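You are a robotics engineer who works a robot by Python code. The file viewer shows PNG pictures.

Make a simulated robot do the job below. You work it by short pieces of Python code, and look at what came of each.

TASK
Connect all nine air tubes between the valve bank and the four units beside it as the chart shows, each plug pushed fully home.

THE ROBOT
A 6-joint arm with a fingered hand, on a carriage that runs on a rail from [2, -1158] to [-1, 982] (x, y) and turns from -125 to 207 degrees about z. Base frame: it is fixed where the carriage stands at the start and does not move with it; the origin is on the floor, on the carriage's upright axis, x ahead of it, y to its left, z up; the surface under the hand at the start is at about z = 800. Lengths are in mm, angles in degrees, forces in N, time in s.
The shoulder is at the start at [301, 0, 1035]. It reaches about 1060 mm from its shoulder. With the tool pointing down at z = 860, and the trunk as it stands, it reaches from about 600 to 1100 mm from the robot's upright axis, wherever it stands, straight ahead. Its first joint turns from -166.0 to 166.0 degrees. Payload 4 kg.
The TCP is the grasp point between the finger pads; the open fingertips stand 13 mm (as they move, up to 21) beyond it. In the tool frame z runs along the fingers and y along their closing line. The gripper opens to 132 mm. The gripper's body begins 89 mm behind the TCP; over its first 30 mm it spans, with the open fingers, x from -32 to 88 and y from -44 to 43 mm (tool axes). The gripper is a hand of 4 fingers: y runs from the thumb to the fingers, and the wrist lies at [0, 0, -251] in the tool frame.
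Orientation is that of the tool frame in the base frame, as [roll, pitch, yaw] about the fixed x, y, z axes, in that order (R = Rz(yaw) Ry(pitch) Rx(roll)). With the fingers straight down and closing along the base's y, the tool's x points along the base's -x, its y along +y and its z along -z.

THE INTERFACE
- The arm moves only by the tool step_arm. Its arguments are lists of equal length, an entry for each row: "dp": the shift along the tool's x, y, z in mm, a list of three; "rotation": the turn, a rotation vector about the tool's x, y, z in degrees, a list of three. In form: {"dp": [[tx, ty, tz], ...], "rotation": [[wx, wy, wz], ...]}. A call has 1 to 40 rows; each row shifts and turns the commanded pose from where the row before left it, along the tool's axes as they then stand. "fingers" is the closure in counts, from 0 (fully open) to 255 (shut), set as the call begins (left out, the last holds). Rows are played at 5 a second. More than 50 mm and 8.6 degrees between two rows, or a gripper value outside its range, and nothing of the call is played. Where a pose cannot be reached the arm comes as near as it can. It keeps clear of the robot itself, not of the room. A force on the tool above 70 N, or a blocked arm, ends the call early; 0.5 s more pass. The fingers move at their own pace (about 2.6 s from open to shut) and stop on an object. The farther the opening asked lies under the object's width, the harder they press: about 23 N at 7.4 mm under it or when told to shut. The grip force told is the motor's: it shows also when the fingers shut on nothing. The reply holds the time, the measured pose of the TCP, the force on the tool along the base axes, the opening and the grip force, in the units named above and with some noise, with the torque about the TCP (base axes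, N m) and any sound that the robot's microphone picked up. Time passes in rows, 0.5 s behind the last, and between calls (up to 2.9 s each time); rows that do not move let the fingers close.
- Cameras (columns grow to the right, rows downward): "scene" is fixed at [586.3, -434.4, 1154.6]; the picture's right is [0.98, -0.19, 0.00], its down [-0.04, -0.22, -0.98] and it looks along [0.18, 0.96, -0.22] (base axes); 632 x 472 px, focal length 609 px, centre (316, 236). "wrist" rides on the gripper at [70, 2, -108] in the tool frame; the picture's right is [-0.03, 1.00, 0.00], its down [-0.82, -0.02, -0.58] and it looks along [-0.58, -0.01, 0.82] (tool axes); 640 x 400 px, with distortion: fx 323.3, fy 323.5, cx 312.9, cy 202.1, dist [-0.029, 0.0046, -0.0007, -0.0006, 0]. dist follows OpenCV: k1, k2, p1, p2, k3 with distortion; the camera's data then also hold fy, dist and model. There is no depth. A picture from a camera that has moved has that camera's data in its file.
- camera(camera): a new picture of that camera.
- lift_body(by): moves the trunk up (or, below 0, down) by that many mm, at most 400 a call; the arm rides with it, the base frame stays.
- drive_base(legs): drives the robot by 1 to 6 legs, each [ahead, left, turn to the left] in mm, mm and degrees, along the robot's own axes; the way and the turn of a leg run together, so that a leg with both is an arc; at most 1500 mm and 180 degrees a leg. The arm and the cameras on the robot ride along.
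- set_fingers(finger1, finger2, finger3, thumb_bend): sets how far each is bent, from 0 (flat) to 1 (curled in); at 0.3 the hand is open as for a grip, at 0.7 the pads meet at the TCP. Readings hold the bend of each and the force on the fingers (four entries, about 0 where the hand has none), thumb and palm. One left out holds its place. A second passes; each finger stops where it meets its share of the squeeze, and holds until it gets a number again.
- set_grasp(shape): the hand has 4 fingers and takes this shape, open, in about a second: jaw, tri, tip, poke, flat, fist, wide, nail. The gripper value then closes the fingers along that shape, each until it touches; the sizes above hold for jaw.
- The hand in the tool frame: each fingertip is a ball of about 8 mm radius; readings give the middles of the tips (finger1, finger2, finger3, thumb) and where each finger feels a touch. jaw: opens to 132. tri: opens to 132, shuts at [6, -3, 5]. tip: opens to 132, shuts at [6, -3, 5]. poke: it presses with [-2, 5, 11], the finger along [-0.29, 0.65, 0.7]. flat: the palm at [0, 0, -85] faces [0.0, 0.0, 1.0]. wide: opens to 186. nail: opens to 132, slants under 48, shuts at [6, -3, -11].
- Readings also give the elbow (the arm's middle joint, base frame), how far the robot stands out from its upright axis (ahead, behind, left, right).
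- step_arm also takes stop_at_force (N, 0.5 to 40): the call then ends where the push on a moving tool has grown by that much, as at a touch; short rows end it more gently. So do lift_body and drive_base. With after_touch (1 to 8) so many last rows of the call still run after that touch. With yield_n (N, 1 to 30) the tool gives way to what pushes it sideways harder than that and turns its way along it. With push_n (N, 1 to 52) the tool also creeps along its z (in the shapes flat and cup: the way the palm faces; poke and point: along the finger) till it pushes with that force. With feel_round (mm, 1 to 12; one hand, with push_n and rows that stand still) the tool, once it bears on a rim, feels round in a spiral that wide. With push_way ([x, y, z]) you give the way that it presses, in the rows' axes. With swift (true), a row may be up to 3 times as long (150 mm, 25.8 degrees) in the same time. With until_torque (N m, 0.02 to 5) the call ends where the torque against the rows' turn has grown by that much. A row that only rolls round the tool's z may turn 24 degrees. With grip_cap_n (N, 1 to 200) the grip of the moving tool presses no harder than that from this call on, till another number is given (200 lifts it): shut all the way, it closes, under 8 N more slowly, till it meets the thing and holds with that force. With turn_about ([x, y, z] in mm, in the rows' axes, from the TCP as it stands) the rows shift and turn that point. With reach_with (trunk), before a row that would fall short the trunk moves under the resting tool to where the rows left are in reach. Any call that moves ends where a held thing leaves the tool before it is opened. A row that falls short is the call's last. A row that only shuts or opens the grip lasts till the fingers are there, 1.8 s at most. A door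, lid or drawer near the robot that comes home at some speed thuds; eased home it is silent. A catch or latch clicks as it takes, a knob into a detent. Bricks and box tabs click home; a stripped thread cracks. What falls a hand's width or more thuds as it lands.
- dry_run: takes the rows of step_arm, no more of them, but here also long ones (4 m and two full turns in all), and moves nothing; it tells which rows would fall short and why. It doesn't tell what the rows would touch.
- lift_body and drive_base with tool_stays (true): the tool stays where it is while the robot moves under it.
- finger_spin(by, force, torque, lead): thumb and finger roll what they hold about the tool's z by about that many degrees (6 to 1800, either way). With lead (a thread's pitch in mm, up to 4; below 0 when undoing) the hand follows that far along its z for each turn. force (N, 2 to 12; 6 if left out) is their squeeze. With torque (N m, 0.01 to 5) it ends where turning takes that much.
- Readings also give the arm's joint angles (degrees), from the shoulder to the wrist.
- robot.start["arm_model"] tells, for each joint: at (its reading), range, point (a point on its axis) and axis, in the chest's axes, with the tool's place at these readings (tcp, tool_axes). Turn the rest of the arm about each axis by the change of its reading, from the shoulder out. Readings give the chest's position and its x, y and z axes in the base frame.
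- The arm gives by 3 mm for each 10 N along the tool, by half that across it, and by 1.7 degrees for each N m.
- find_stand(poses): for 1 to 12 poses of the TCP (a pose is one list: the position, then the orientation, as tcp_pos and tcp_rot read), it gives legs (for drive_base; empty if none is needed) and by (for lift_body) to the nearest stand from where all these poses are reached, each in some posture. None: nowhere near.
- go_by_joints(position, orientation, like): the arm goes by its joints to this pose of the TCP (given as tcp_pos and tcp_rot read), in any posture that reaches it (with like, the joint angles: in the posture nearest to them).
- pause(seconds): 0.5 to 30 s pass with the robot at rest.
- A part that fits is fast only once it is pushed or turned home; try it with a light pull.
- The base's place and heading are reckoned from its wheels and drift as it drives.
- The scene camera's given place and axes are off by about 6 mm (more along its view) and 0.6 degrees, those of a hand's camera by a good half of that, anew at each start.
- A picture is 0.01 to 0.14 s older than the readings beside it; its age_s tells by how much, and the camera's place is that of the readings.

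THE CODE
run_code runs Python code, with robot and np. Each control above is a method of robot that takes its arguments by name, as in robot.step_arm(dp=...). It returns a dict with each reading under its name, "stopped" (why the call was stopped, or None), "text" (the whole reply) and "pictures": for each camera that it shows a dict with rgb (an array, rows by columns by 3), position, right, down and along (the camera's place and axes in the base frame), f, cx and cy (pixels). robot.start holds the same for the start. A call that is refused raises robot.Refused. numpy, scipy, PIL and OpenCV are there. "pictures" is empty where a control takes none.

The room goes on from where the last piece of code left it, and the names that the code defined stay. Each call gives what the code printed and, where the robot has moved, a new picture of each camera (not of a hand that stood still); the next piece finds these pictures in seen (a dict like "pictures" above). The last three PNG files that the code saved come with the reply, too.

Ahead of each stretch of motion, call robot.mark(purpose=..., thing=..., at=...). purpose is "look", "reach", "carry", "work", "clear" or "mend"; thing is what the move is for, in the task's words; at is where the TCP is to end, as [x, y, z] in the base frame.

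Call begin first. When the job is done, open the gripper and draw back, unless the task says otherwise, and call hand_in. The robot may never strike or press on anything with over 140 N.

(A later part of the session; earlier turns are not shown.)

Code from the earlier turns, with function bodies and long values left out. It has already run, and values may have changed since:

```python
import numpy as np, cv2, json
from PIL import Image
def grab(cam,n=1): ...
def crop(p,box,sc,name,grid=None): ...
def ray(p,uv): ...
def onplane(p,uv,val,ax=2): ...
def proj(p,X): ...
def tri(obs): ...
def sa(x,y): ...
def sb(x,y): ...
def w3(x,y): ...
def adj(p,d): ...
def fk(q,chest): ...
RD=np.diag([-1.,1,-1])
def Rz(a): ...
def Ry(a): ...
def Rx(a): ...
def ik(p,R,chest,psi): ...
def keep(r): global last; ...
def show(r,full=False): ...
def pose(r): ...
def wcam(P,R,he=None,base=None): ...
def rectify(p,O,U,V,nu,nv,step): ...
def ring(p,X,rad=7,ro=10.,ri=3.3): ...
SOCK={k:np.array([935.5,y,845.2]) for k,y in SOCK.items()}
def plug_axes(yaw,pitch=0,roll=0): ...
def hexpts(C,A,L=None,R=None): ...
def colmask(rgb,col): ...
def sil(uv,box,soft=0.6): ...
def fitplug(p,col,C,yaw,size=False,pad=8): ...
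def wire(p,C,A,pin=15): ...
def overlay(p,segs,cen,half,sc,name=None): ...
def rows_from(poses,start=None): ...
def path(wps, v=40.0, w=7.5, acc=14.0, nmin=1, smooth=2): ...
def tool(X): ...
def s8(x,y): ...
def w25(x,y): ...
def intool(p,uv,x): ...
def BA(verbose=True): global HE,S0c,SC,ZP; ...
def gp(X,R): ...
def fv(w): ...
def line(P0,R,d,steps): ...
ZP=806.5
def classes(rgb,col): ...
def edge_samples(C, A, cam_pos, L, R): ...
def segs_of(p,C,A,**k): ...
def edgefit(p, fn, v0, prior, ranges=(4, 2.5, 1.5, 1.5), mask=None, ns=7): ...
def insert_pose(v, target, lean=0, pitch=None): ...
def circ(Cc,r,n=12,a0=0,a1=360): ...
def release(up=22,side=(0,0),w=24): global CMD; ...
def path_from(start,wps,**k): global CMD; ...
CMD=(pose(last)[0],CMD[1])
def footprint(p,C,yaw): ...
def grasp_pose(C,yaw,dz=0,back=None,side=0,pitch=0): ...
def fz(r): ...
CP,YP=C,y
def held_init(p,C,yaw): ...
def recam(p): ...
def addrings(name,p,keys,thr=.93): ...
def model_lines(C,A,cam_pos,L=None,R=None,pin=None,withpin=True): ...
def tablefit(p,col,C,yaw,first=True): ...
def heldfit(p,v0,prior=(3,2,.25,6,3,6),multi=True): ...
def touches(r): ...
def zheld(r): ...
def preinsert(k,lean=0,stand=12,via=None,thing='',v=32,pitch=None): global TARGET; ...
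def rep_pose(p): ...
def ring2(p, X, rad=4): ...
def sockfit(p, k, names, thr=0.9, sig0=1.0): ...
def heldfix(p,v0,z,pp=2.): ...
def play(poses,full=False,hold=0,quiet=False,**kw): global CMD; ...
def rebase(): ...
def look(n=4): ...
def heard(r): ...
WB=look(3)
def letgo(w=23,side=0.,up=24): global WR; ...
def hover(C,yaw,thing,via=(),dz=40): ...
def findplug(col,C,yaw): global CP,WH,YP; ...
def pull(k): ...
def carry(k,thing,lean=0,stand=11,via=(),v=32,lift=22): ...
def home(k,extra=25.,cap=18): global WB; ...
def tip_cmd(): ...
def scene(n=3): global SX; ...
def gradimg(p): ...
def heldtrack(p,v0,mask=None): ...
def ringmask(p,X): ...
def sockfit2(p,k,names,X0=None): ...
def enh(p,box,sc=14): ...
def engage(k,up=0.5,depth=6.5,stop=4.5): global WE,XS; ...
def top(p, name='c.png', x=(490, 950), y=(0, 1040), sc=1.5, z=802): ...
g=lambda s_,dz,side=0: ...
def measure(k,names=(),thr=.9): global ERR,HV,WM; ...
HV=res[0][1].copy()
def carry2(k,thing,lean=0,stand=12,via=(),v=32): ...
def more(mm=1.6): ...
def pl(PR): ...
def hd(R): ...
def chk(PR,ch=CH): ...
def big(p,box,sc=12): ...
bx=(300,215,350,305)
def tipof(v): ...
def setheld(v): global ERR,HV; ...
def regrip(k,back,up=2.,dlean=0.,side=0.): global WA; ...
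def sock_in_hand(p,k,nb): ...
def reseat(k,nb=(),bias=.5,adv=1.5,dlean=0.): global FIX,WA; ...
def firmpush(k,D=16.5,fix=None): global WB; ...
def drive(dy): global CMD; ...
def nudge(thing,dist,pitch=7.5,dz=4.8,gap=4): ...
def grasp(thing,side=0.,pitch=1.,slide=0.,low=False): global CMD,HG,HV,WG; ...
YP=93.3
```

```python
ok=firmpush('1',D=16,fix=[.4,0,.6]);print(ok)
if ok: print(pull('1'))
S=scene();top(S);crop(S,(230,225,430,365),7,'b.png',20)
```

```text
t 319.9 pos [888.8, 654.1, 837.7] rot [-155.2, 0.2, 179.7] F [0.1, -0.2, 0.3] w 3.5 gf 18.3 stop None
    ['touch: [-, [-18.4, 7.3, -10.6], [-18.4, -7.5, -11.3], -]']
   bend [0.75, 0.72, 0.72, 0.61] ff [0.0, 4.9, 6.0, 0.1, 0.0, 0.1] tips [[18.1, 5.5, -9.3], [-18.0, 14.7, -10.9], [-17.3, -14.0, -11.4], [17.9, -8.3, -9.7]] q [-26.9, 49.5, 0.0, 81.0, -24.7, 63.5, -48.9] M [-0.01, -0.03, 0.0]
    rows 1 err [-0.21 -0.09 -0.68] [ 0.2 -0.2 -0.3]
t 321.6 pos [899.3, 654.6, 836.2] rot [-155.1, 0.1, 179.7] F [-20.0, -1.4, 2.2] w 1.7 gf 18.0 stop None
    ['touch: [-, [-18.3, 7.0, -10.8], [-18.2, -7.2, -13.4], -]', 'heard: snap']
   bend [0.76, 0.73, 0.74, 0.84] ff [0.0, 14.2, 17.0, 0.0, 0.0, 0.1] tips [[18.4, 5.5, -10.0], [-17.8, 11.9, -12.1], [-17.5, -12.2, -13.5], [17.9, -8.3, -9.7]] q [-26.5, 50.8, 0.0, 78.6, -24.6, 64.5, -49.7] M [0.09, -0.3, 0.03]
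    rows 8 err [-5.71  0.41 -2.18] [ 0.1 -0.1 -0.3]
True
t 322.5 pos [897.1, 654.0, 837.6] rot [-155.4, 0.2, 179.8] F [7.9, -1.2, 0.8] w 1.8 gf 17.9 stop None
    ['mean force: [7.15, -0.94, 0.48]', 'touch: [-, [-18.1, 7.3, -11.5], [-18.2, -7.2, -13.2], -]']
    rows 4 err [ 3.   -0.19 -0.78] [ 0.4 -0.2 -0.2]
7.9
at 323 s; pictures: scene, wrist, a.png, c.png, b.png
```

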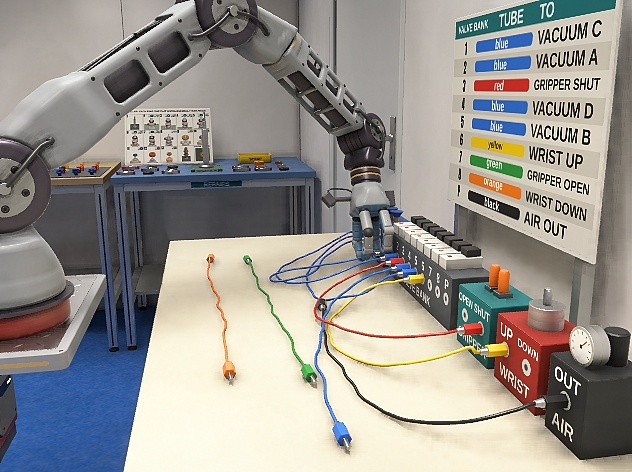

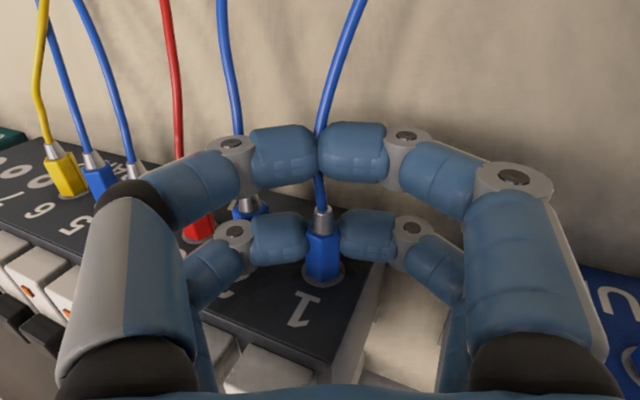

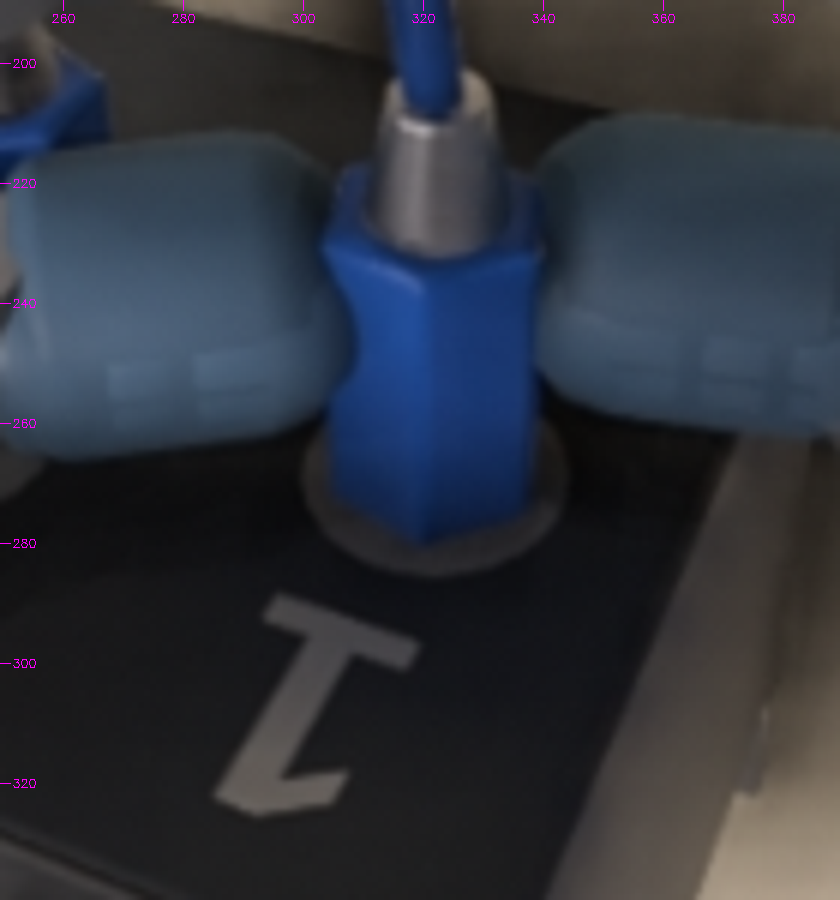

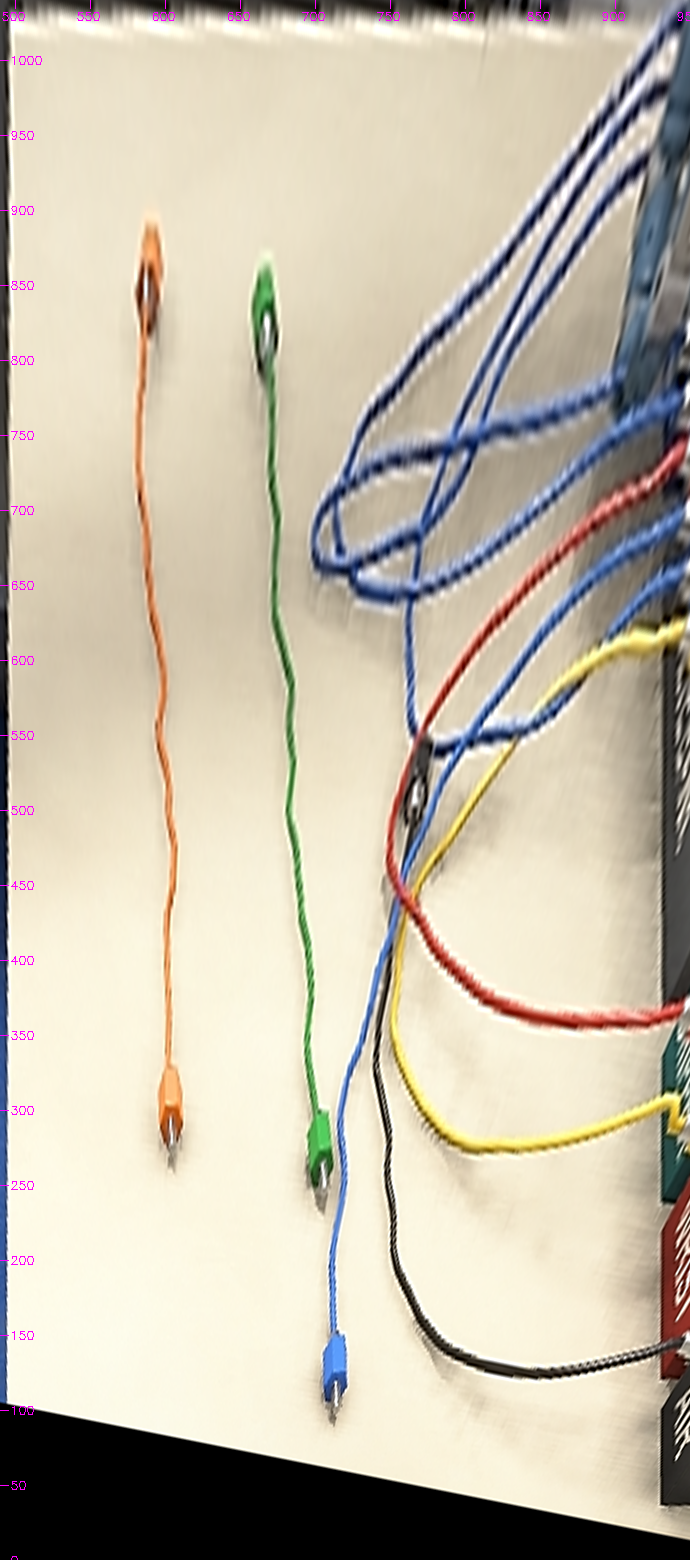

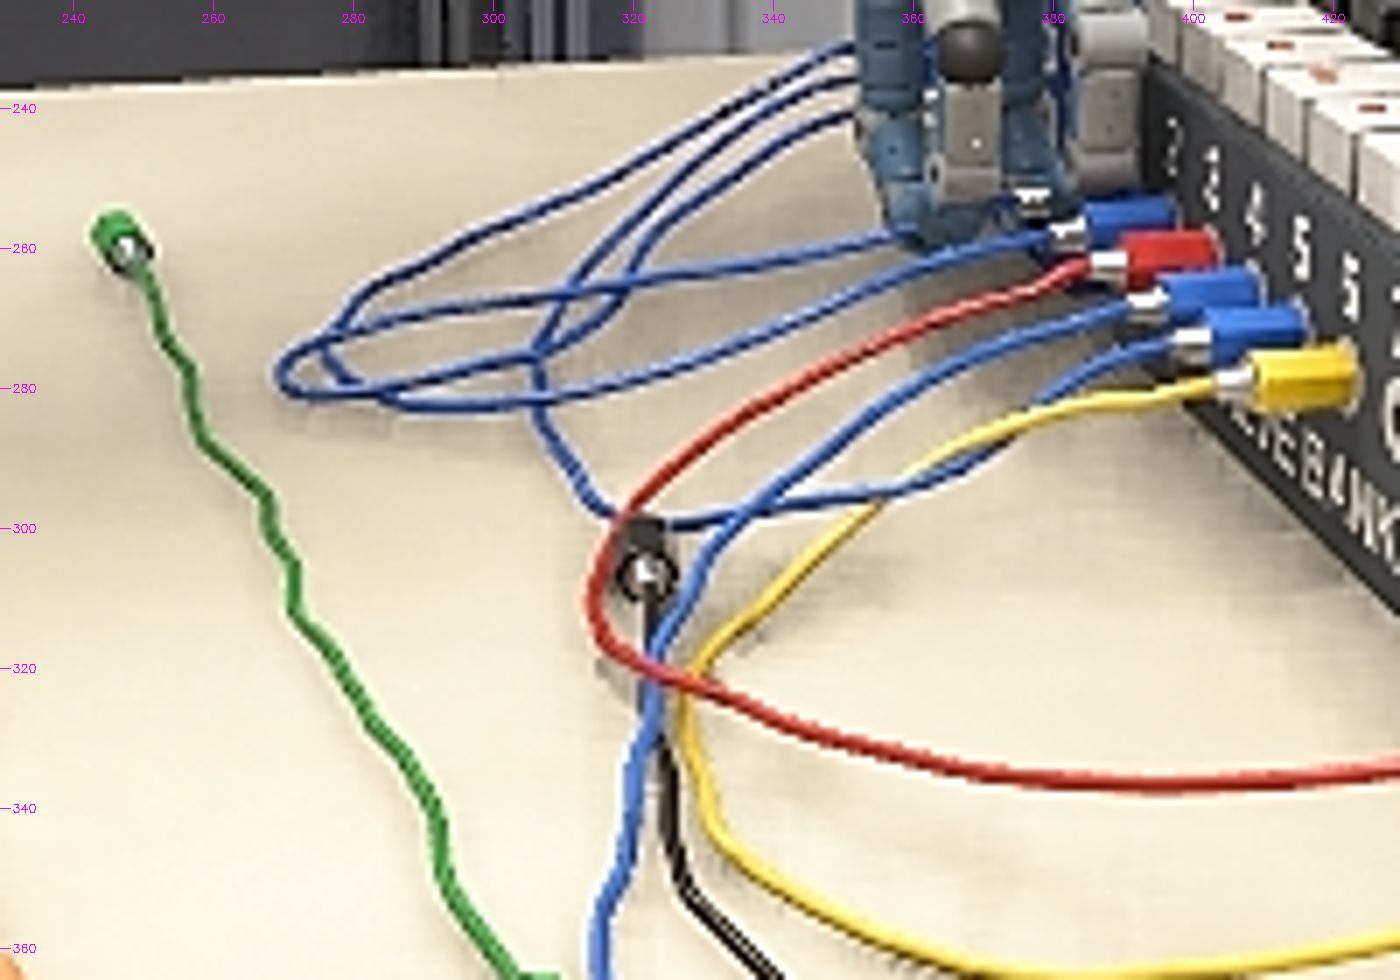

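```python
q=wcam(np.zeros(3),RD,base=WB)
from scipy.optimize import least_squares
def back(uv,x):
    o=least_squares(lambda v:proj(q,np.array([x,v[0],v[1]]))-uv,[0,20]);return o.x.round(1)
for nm,uv,xs in (('rear DIP L closed',(228,142),(-27,-25)),('rear DIP R closed',(408,135),(-27,-25)),('rear PIP R closed',(514,177),(-28,-26)),('front DIP L',(232,232),(9,11)),('front DIP R',(413,229),(9,11)),('rear DIP R open20',(446,138),(-27,-25)),('rear PIP R open20',(560,186),(-28,-26)),('front DIP R open20',(426,229),(9,11)),('front DIP L open20',(218,233),(9,11)),('PIP rim',(556,186),(-28,-26))):
    print(nm,[back(np.array(uv),x) for x in xs])
S0=scene();crop(S0,(335,200,405,270),12,'a.png',10)
```

```text
rear DIP L closed [array([-29.2,  14.8]), array([-30.5,  10.3])]
rear DIP R closed [array([27.9, 12.9]), array([29.2,  8.4])]
rear PIP R closed [array([46.9, 41.4]), array([49.2, 38.2])]
front DIP L [array([-33.8,  16. ]), array([-34.7,  13.6])]
front DIP R [array([34. , 16.5]), array([34.9, 14.2])]
rear DIP R open20 [array([39. , 15.8]), array([40.9, 11.4])]
rear PIP R open20 [array([55.6, 45.9]), array([58.3, 42.8])]
front DIP R open20 [array([38.8, 16.7]), array([39.8, 14.4])]
front DIP L open20 [array([-39.1,  16.4]), array([-40. ,  14.1])]
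PIP rim [array([54.6, 45.8]), array([57.3, 42.8])]
at 323 s; pictures: a.png
```

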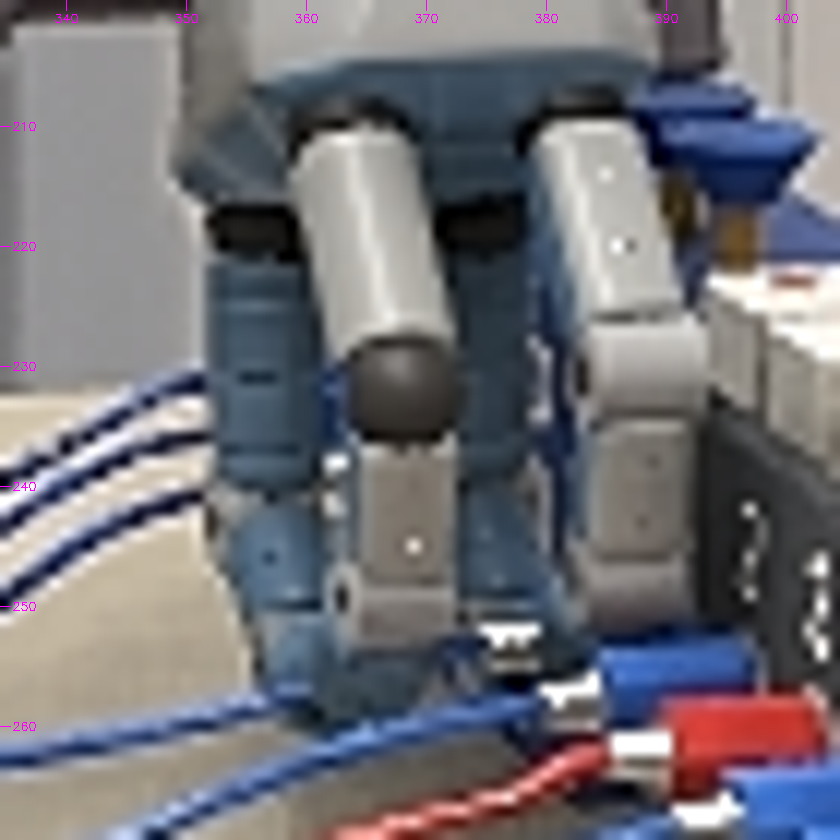

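```python
C,yw,_=fitplug(S,'blue',np.array([713,120,ZP]),-90,pad=5);print(C,yw)
im=letgo();Image.fromarray(np.array(im)).save('a.png')
hover(C,yw,'blue tube plug for VACUUM D',via=[(np.array([845,620,900.]),Rx(-17)@Rz(-8)@RD),(np.array([725,200,875.]),Rz(yw+10)@RD)])
Image.fromarray(findplug('blue',C,yw)).save('b.png');print(CP,YP)
```

```text
[711.78 121.27 806.4 ] -89.73683192687689
t 323.7 pos [886.8, 665.2, 858.7] rot [-155.3, 0.1, -180.0] F [-0.1, 0.4, 0.0] w 22.7 gf 0.1 stop None
    rows 4 err [-0.3   0.87 -1.43] [ 0.3 -0.1  0. ]
t 327.6 pos [711.9, 144.0, 832.9] rot [179.9, -0.5, 90.1] F [0.6, -0.1, -0.4] w 22.7 gf 0.0 stop None
    rows 17 err [ 0.38 -0.87 -4.1 ] [ 0.5  -0.1  -0.16]
plug [713.68 120.68 806.4 ] -90.0 q 76
[713.68 120.68 806.4 ] -89.97604215696416
at 328 s; pictures: scene, wrist, a.png, b.png
```

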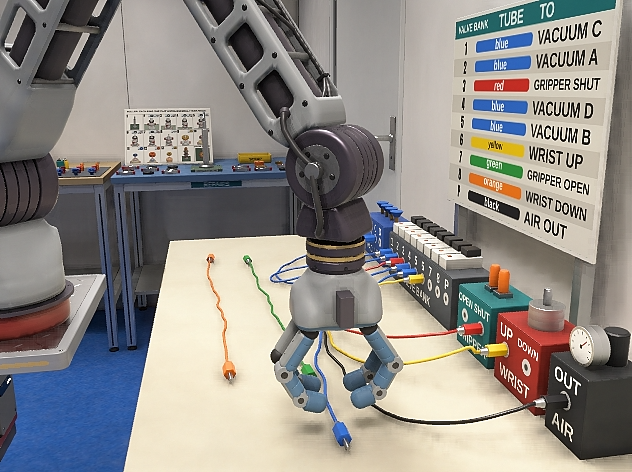

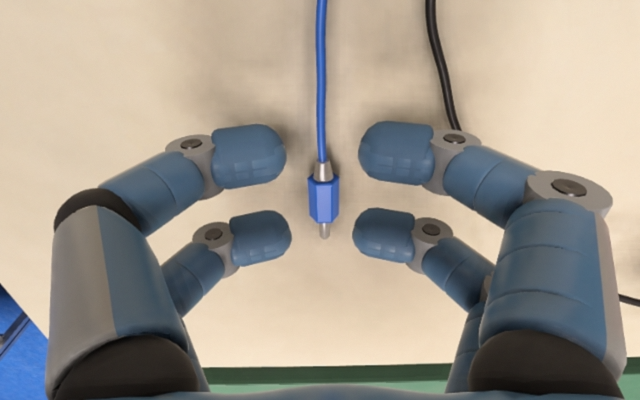

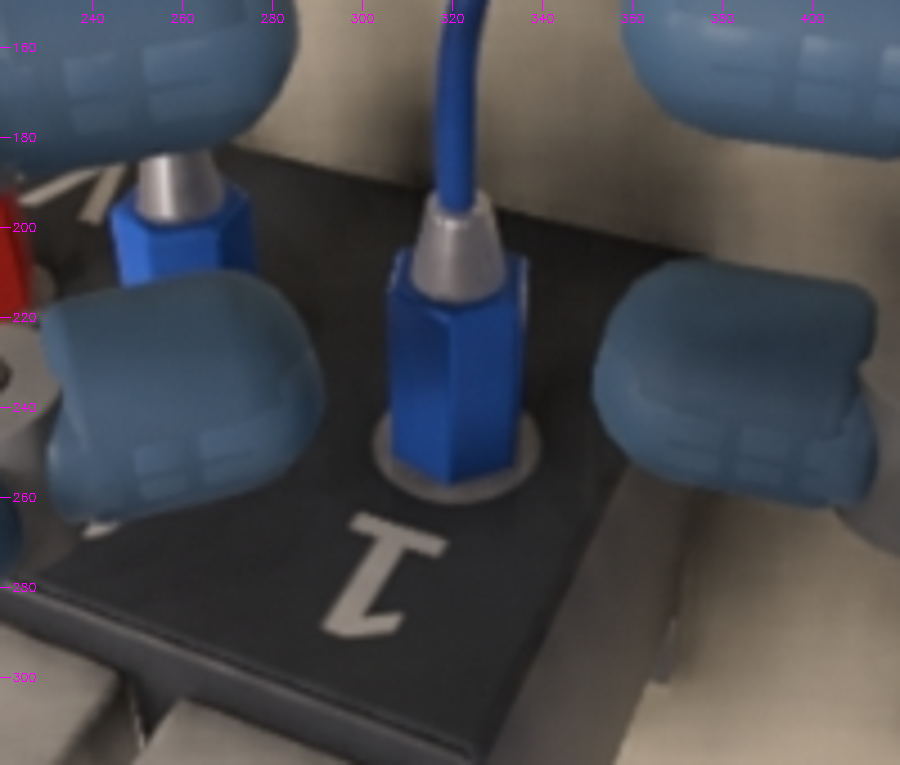

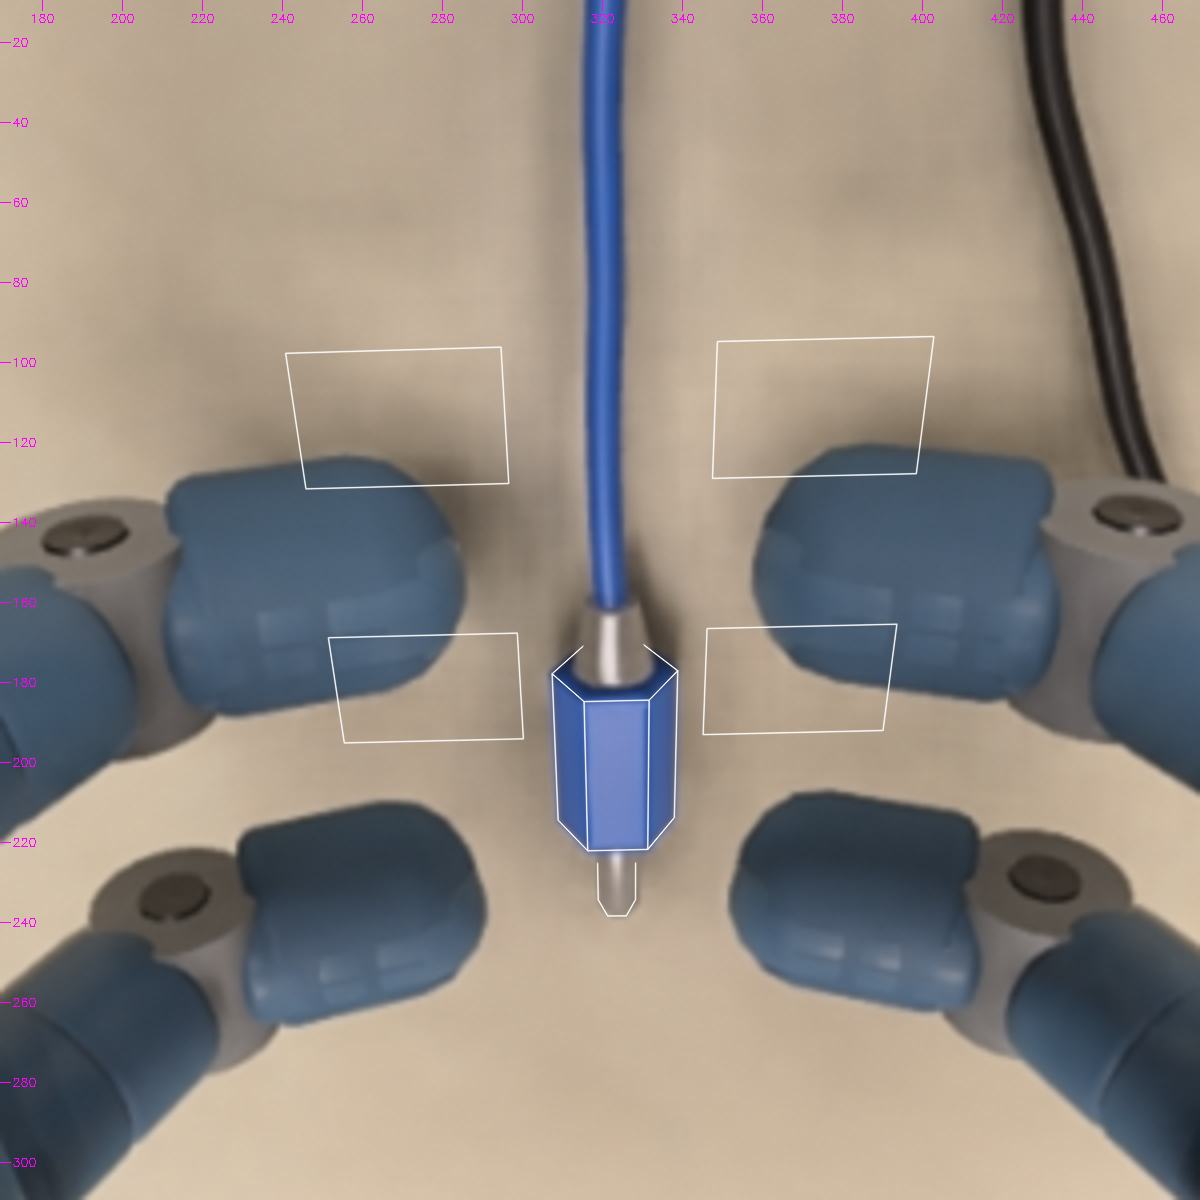

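```python
print(grasp('blue tube plug for VACUUM D',pitch=1.5))
```

```text
t 329.3 pos [714.1, 143.6, 797.5] rot [-179.8, -1.6, 90.2] F [-0.8, 0.6, 5.1] w 23.6 gf 0.3 stop None
    ['mean force: [-0.37, 0.51, 5.34]', 'touch: [-, [-22.0, 16.4, -4.9], [-21.8, -15.8, -4.0], -]']
    rows 8 err [ 0.58 -0.95  0.72] [0.1  0.2  0.18]
t 331.7 pos [713.5, 144.9, 798.4] rot [-179.8, -1.8, 90.2] F [-0.1, 0.5, 2.1] w 5.1 gf 4.9 stop None
    ['mean force: [0.5, -0.25, 2.85]', 'touch: [[18.0, 5.8, -2.4], [-18.9, 8.5, -10.2], [-18.0, -7.5, -10.7], [16.7, -7.2, -2.7]]']
   bend [0.75, 0.72, 0.72, 0.6] ff [1.5, 4.3, 3.9, 0.1, 0.4, 0.1] tips [[17.8, 6.1, -9.3], [-17.8, 14.2, -12.0], [-18.3, -14.5, -11.7], [17.7, -8.6, -11.6]] q [38.0, 37.9, 0.0, 109.9, 2.3, 33.5, -40.1] M [-0.01, -0.04, -0.03]
    rows 6 err [-0.02  0.35  1.62] [0.3  0.2  0.18]
held [21.84  0.07 10.15  2.41  2.33 -3.55] 71 touch 10.45 0.5
True
at 332 s; pictures: scene, wrist, b.png
```

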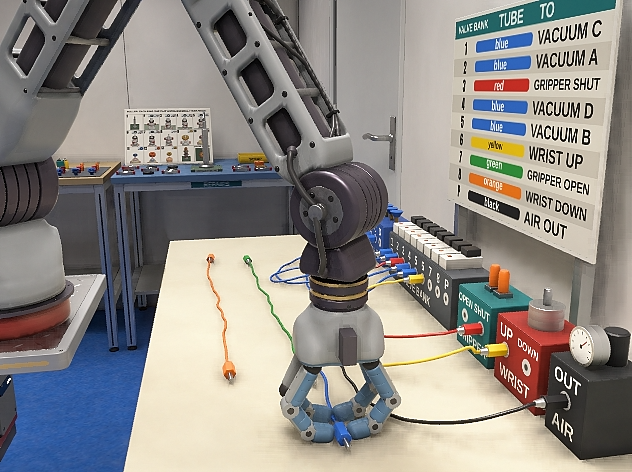

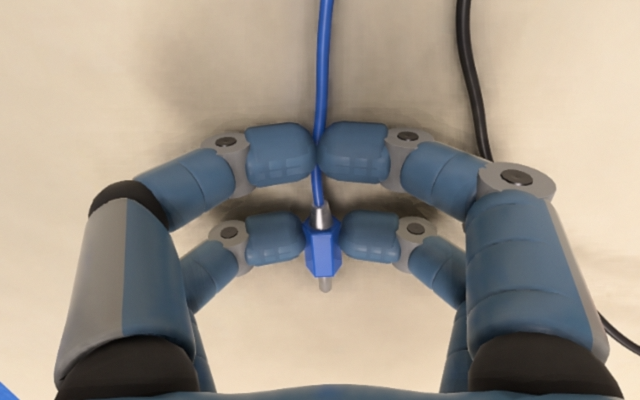

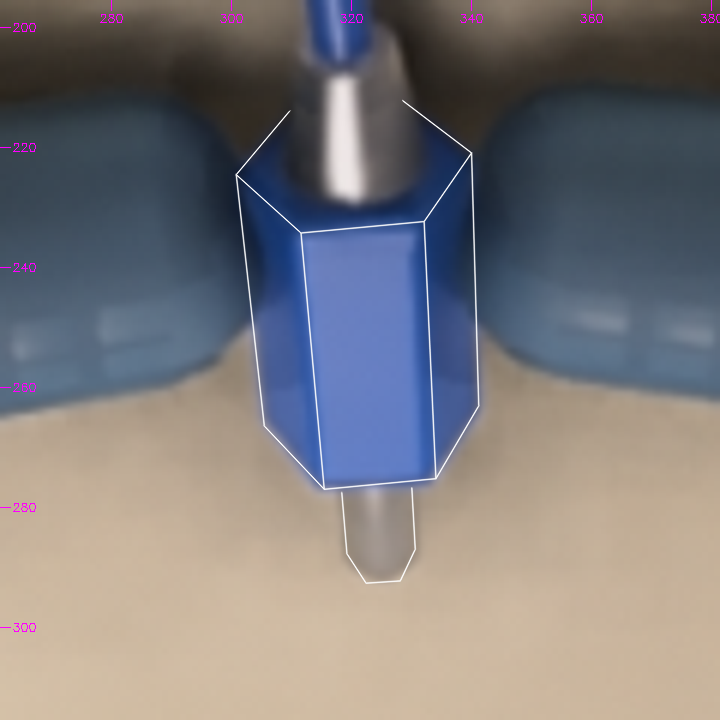

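```python
Pt,Rt=insert_pose(HV,SOCK['D']+[-15,0,0],lean=23)
robot.mark(purpose='carry',thing='blue tube plug to VACUUM D',at=Pt.round().tolist())
P0,Rc=CMD;head=[(P0+[0,0,7],Rc),(P0+[0,0,22],Rc)]
play(head+path_from(head[-1],[(np.array([700,230,915.]),Rz(-78)@RD),(np.array([670,440,950.]),Rz(-30)@RD),(np.array([715,640,935.]),Rx(10)@Rz(12)@RD)],v=35,acc=13))
S=scene();crop(S,(220,200,440,400),5,'a.png',20)
```

```text
t 336.4 pos [714.5, 640.2, 936.0] rot [169.8, 2.1, -168.2] F [-0.1, 0.0, -1.5] w 4.6 gf 4.9 stop None
    ['touch: [-, [-19.0, 7.9, -9.6], [-18.0, -7.9, -10.4], -]']
    rows 21 err [-0.5  0.2  1. ] [ 0.41  0.05 -0.01]
at 336 s; pictures: scene, wrist, a.png
```

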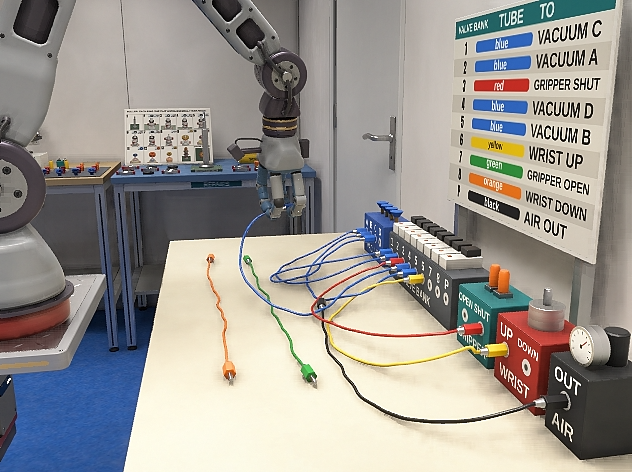

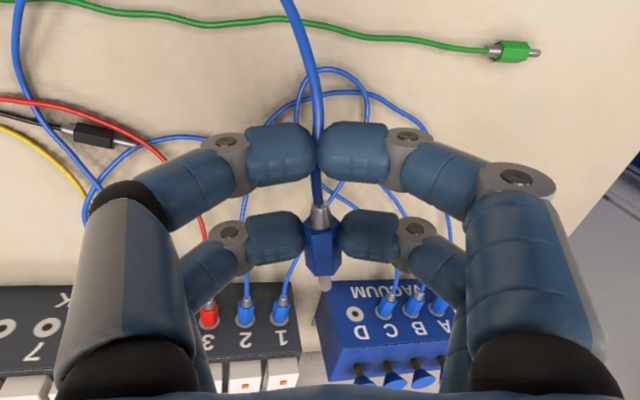

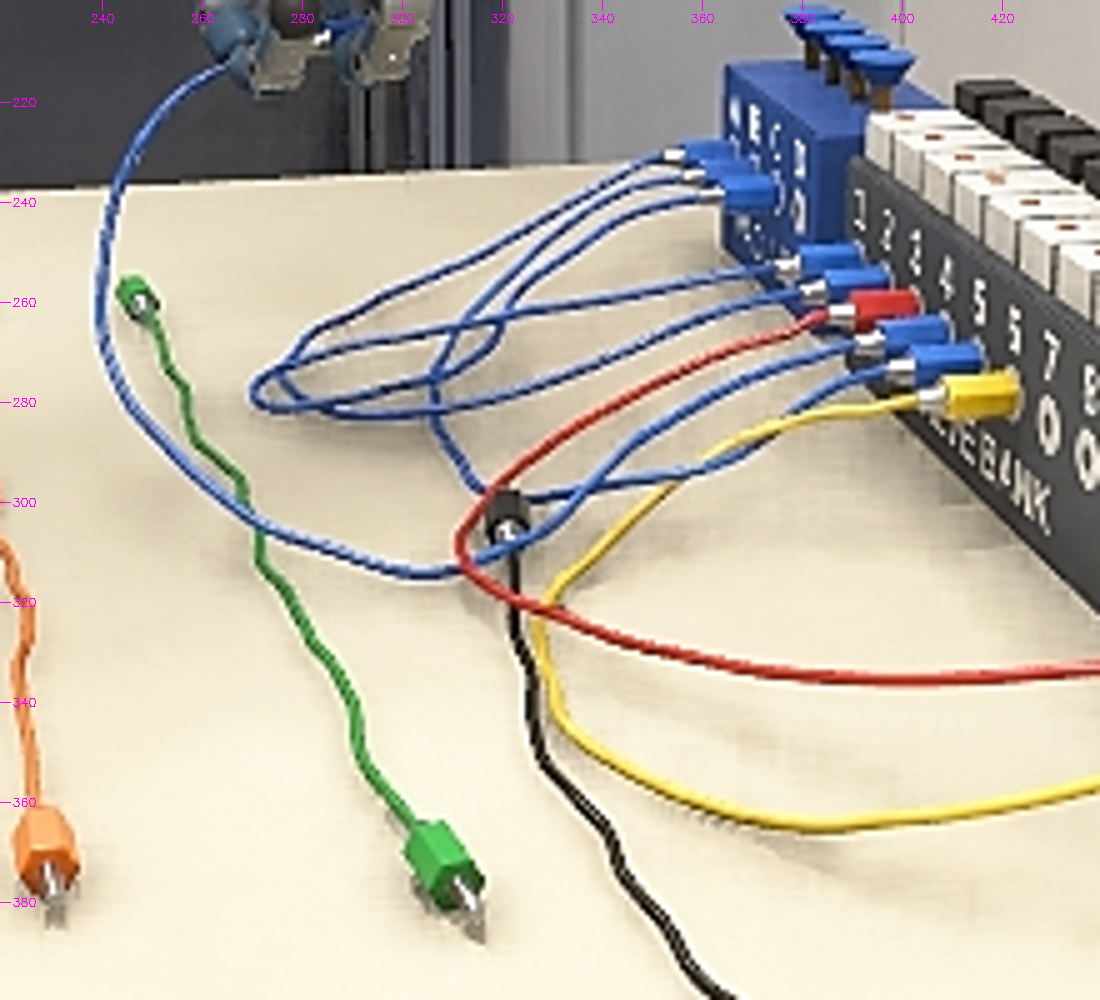

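```python
r=carry2('D','blue tube plug to VACUUM D',lean=23,stand=15,v=30,via=lambda Pt,Rt:[(np.array([790,715,930.]),Rx(18)@Rz(10)@RD),(Pt+[-42,-8,32],Rt)])
measure('D',[])
Image.fromarray(np.hstack([big(WG,bx),big(WM,bx)])).save('b.png')
```

```text
t 338.9 pos [867.7, 746.5, 838.0] rot [156.6, -3.0, 178.9] F [0.3, 0.2, -0.5] w 4.6 gf 5.2 stop None
    ['touch: [-, [-19.2, 8.2, -11.0], [-17.9, -7.9, -10.0], -]']
    rows 10 err [ 0.09  0.24 -0.08] [ 0.48 -0.1   0.19]
held [21.83 -0.04 10.03  2.68  0.34 -1.13] q 79 touch z 10.5 | tip [917.85 742.36 845.15] axis yaw/pitch [ 1.2 -1.6] | socket [933.23 743.27 845.07] [('D', 0.97)] d [-0.68  1.09 -0.47] [ 1.08  0.32 -0.73  0.    9.77]
to go [15.37  0.91 -0.08]
at 339 s; pictures: scene, wrist, a.png, b.png
```

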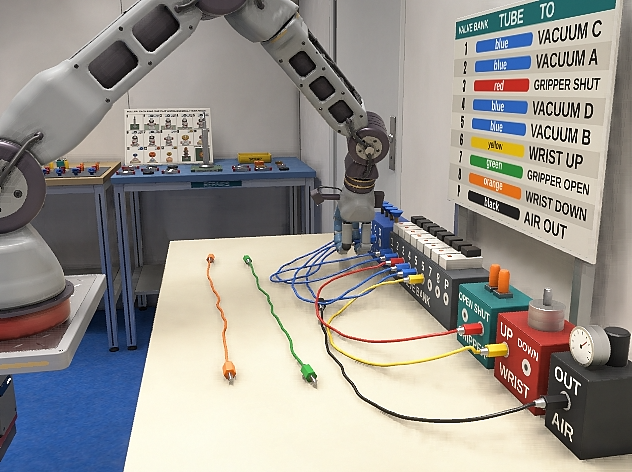

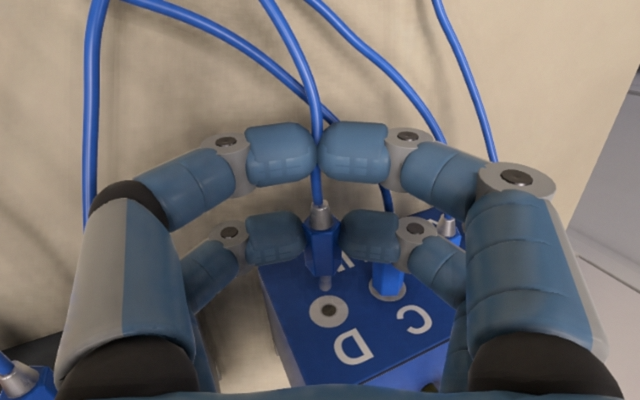

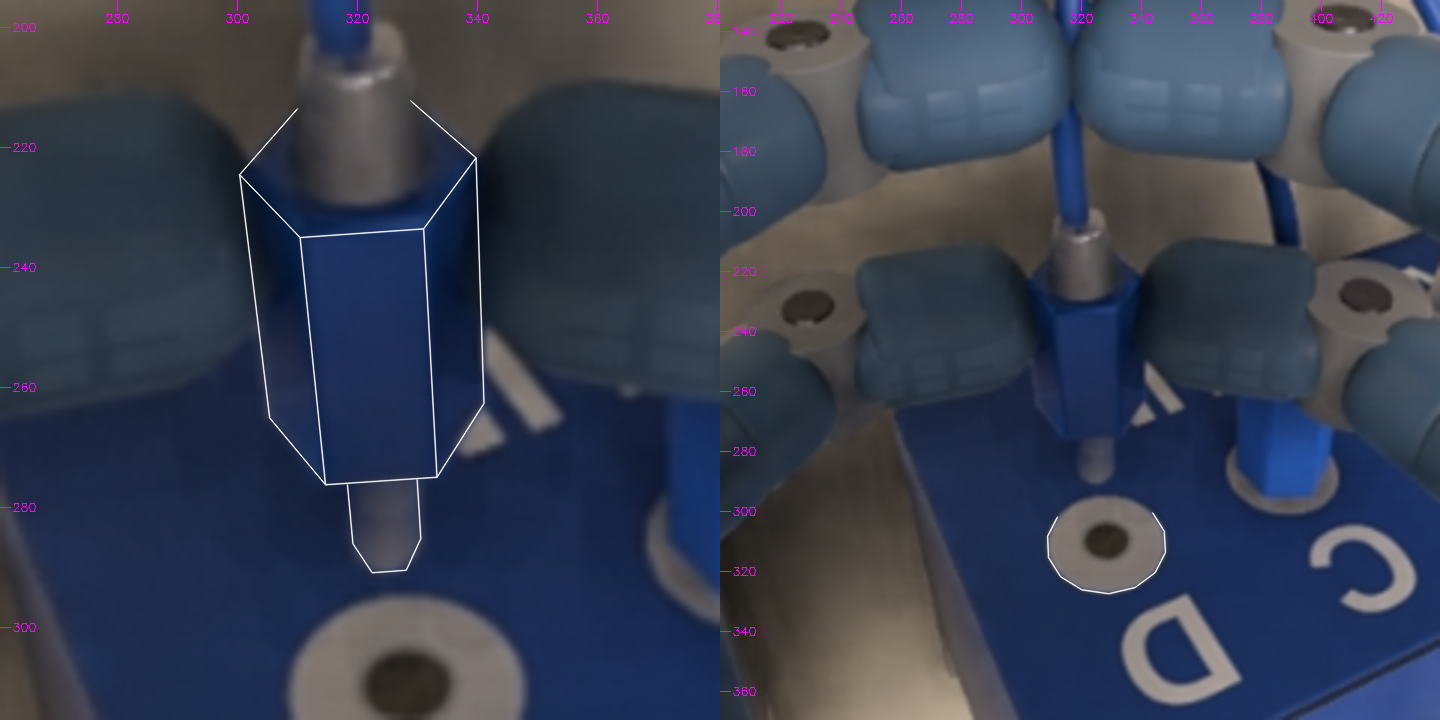

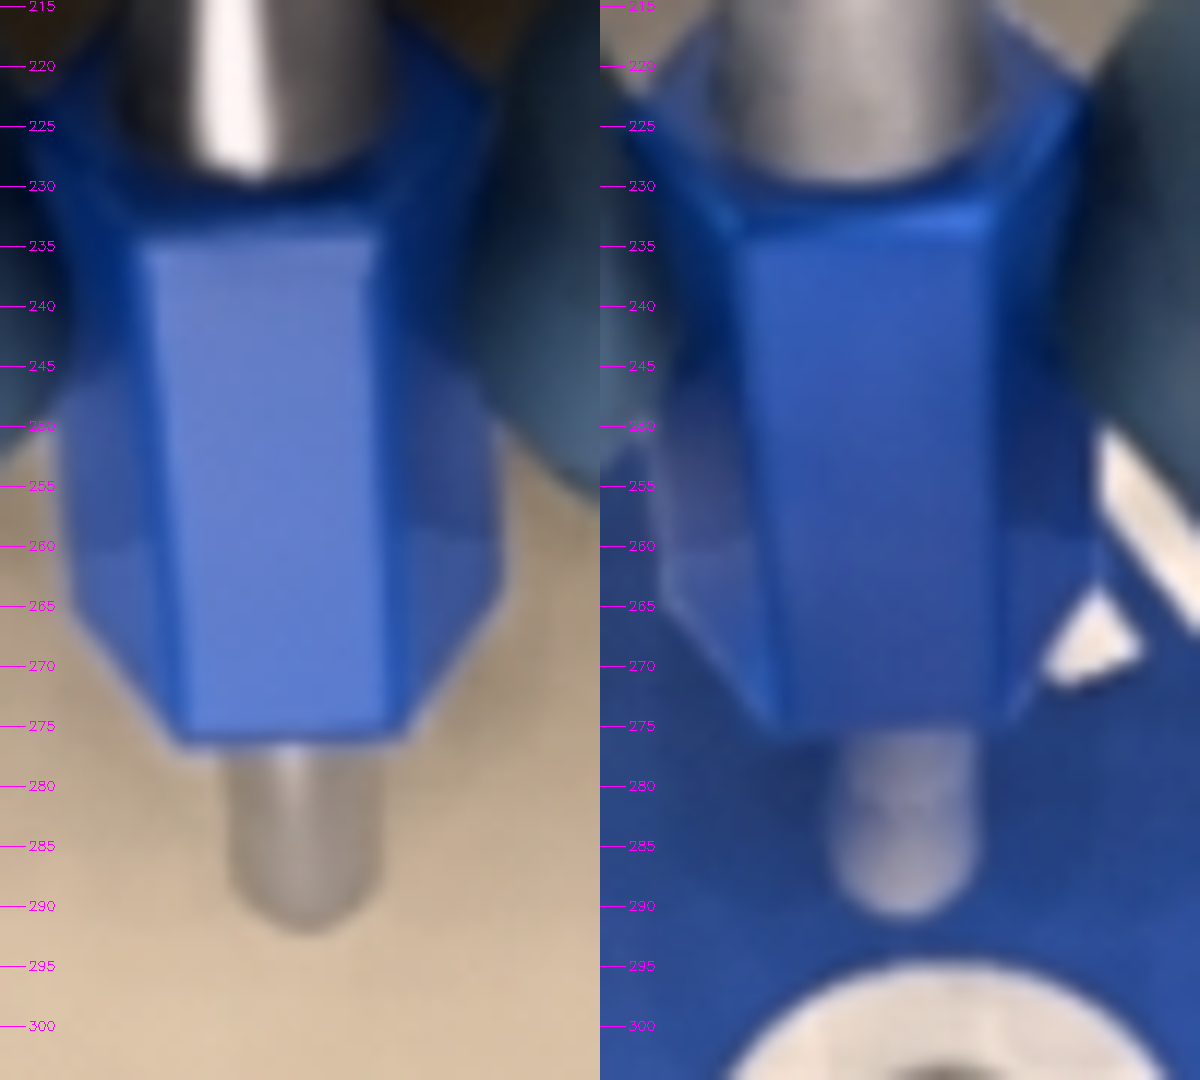

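```python
d=engage('D',up=.75,depth=7.7,stop=5.4)
```

```text
t 341.5 pos [890.4, 746.8, 839.7] rot [156.6, -3.0, 178.9] F [-3.3, 0.5, -1.0] w 4.6 gf 5.3 stop None
    ['touch: [-, [-18.9, 8.3, -9.9], [-17.8, -8.0, -9.9], -]']
   bend [0.75, 0.72, 0.72, 0.6] ff [0.1, 3.4, 3.7, 0.1, 0.0, 0.1] tips [[17.8, 6.1, -9.3], [-17.8, 14.2, -12.0], [-18.3, -14.5, -11.7], [18.7, -8.6, -10.5]] q [-17.2, 45.4, 0.0, 88.8, 33.1, 45.8, -94.5] M [0.01, -0.01, -0.01]
    rows 12 err [-0.31 -0.13  1.03] [ 0.48 -0.1   0.19]
depth 6.3
at 342 s; pictures: scene, wrist, a.png
```

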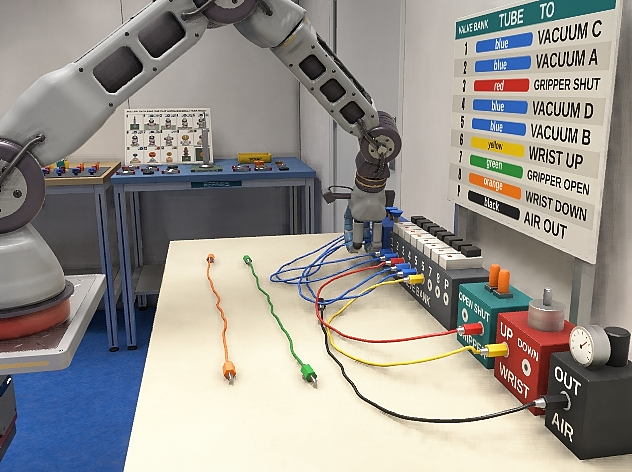

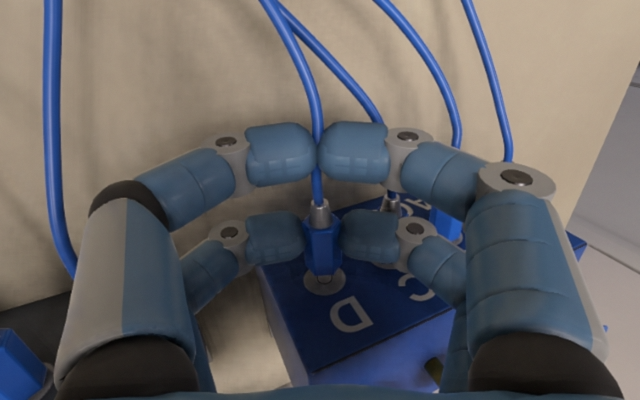

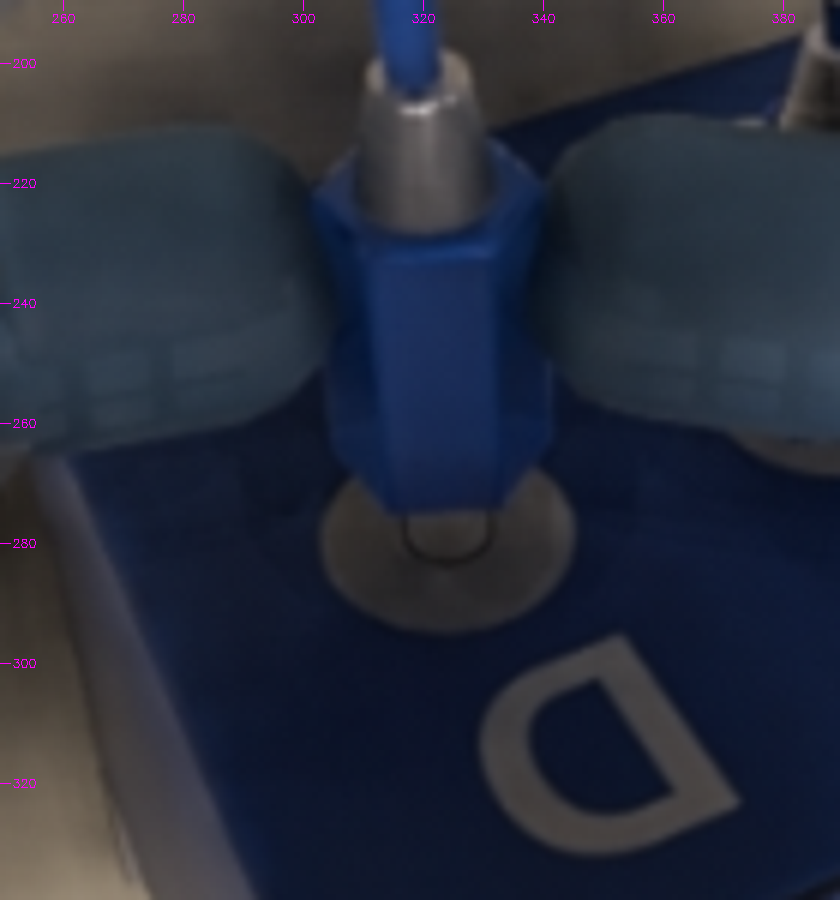

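```python
reseat('D',nb=[],adv=1.,bias=.4)
```

```text
t 342.4 pos [888.9, 746.8, 838.1] rot [156.6, 0.0, -179.9] F [-0.4, 0.0, 0.4] w 18.4 gf 0.1 stop None
    rows 2 err [ 0.82 -0.27  2.24] [0.4 0.  0.1]
socket in hand [44.68  0.22 10.09] [44.58 -0.73 11.29] 37
fix [ 0.68  0.12 -0.01]
at 342 s; pictures: scene, wrist, b.png
```

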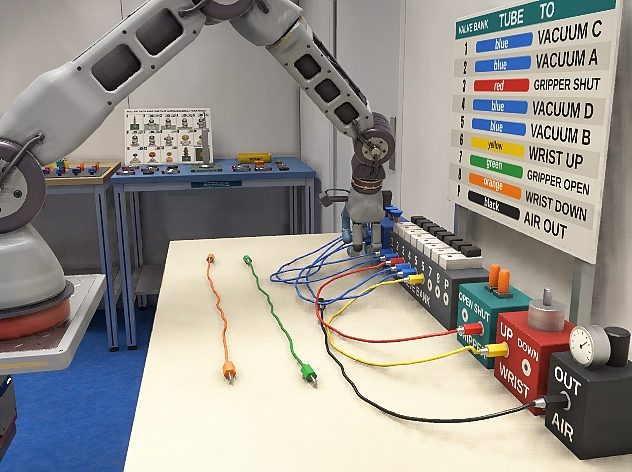

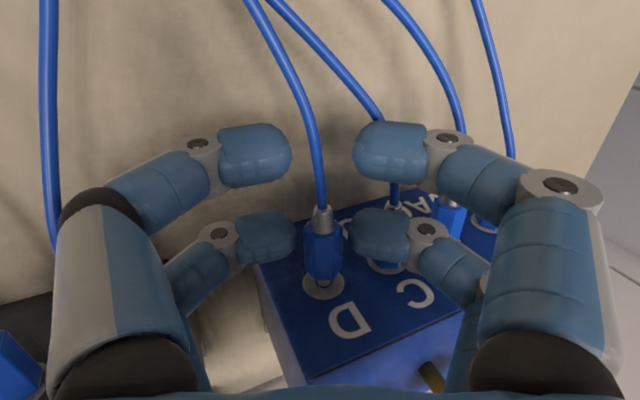

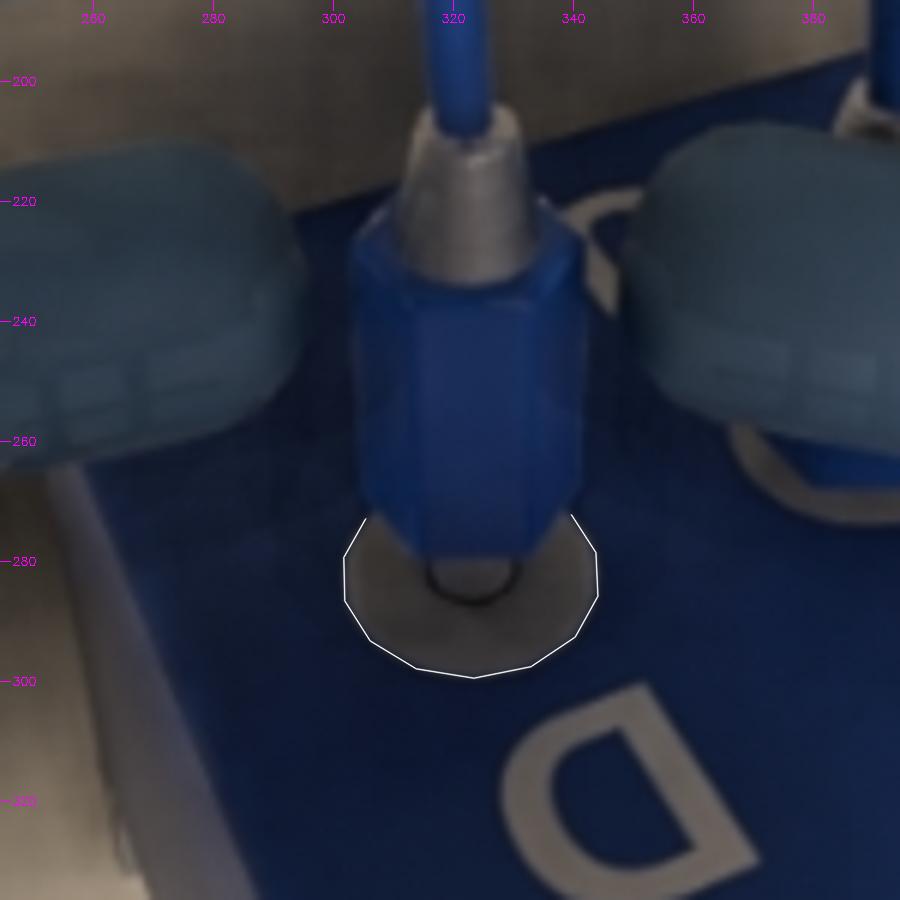

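```python
ok=firmpush('D',D=16,fix=[.6,0,0]);print(ok)
if ok: print(pull('D'))
S=scene();top(S);crop(S,(260,235,410,355),8,'b.png',20)
```

```text
t 344.0 pos [888.6, 747.1, 836.5] rot [156.6, -0.1, -179.9] F [1.3, -0.7, -0.3] w 2.8 gf 18.1 stop None
    ['touch: [-, [-17.7, 7.8, -11.1], [-18.6, -8.8, -11.0], -]']
   bend [0.76, 0.73, 0.72, 0.61] ff [0.0, 9.8, 10.8, 0.0, 0.1, 0.0] tips [[17.8, 4.3, -10.4], [-18.1, 12.7, -12.0], [-17.6, -13.8, -10.7], [18.4, -7.8, -9.6]] q [-17.6, 44.6, 0.0, 91.0, 34.2, 42.4, -97.7] M [-0.01, 0.03, 0.01]
    rows 1 err [-0.08  0.03  0.64] [0.4 0.1 0.1]
t 346.0 pos [898.6, 745.8, 836.4] rot [156.6, -0.3, -179.9] F [-16.9, -1.6, 0.3] w 2.2 gf 17.9 stop None
    ['touch: [-, [-18.3, 7.0, -10.3], [-18.0, -7.6, -13.8], -]', 'heard: snap']
   bend [0.76, 0.73, 0.74, 0.61] ff [0.0, 14.0, 15.0, 0.0, 0.0, 0.0] tips [[18.7, 4.9, -11.4], [-17.7, 12.3, -11.9], [-18.0, -12.1, -12.6], [18.4, -7.8, -9.6]] q [-17.2, 45.8, 0.0, 88.7, 33.5, 43.7, -97.0] M [0.05, -0.18, -0.05]
    rows 8 err [-6.08 -1.27  0.54] [0.4 0.3 0.1]
True
t 346.9 pos [897.3, 746.8, 836.9] rot [156.6, -0.2, 180.0] F [4.0, -0.2, 1.2] w 2.2 gf 17.7 stop None
    ['mean force: [4.28, -0.81, 0.42]', 'touch: [-, [-18.0, 7.1, -11.1], [-18.1, -6.8, -14.4], -]']
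    rows 4 err [ 2.21 -0.27  1.04] [ 0.4  0.2 -0. ]
4.0
at 347 s; pictures: scene, wrist, a.png, c.png, b.png
```

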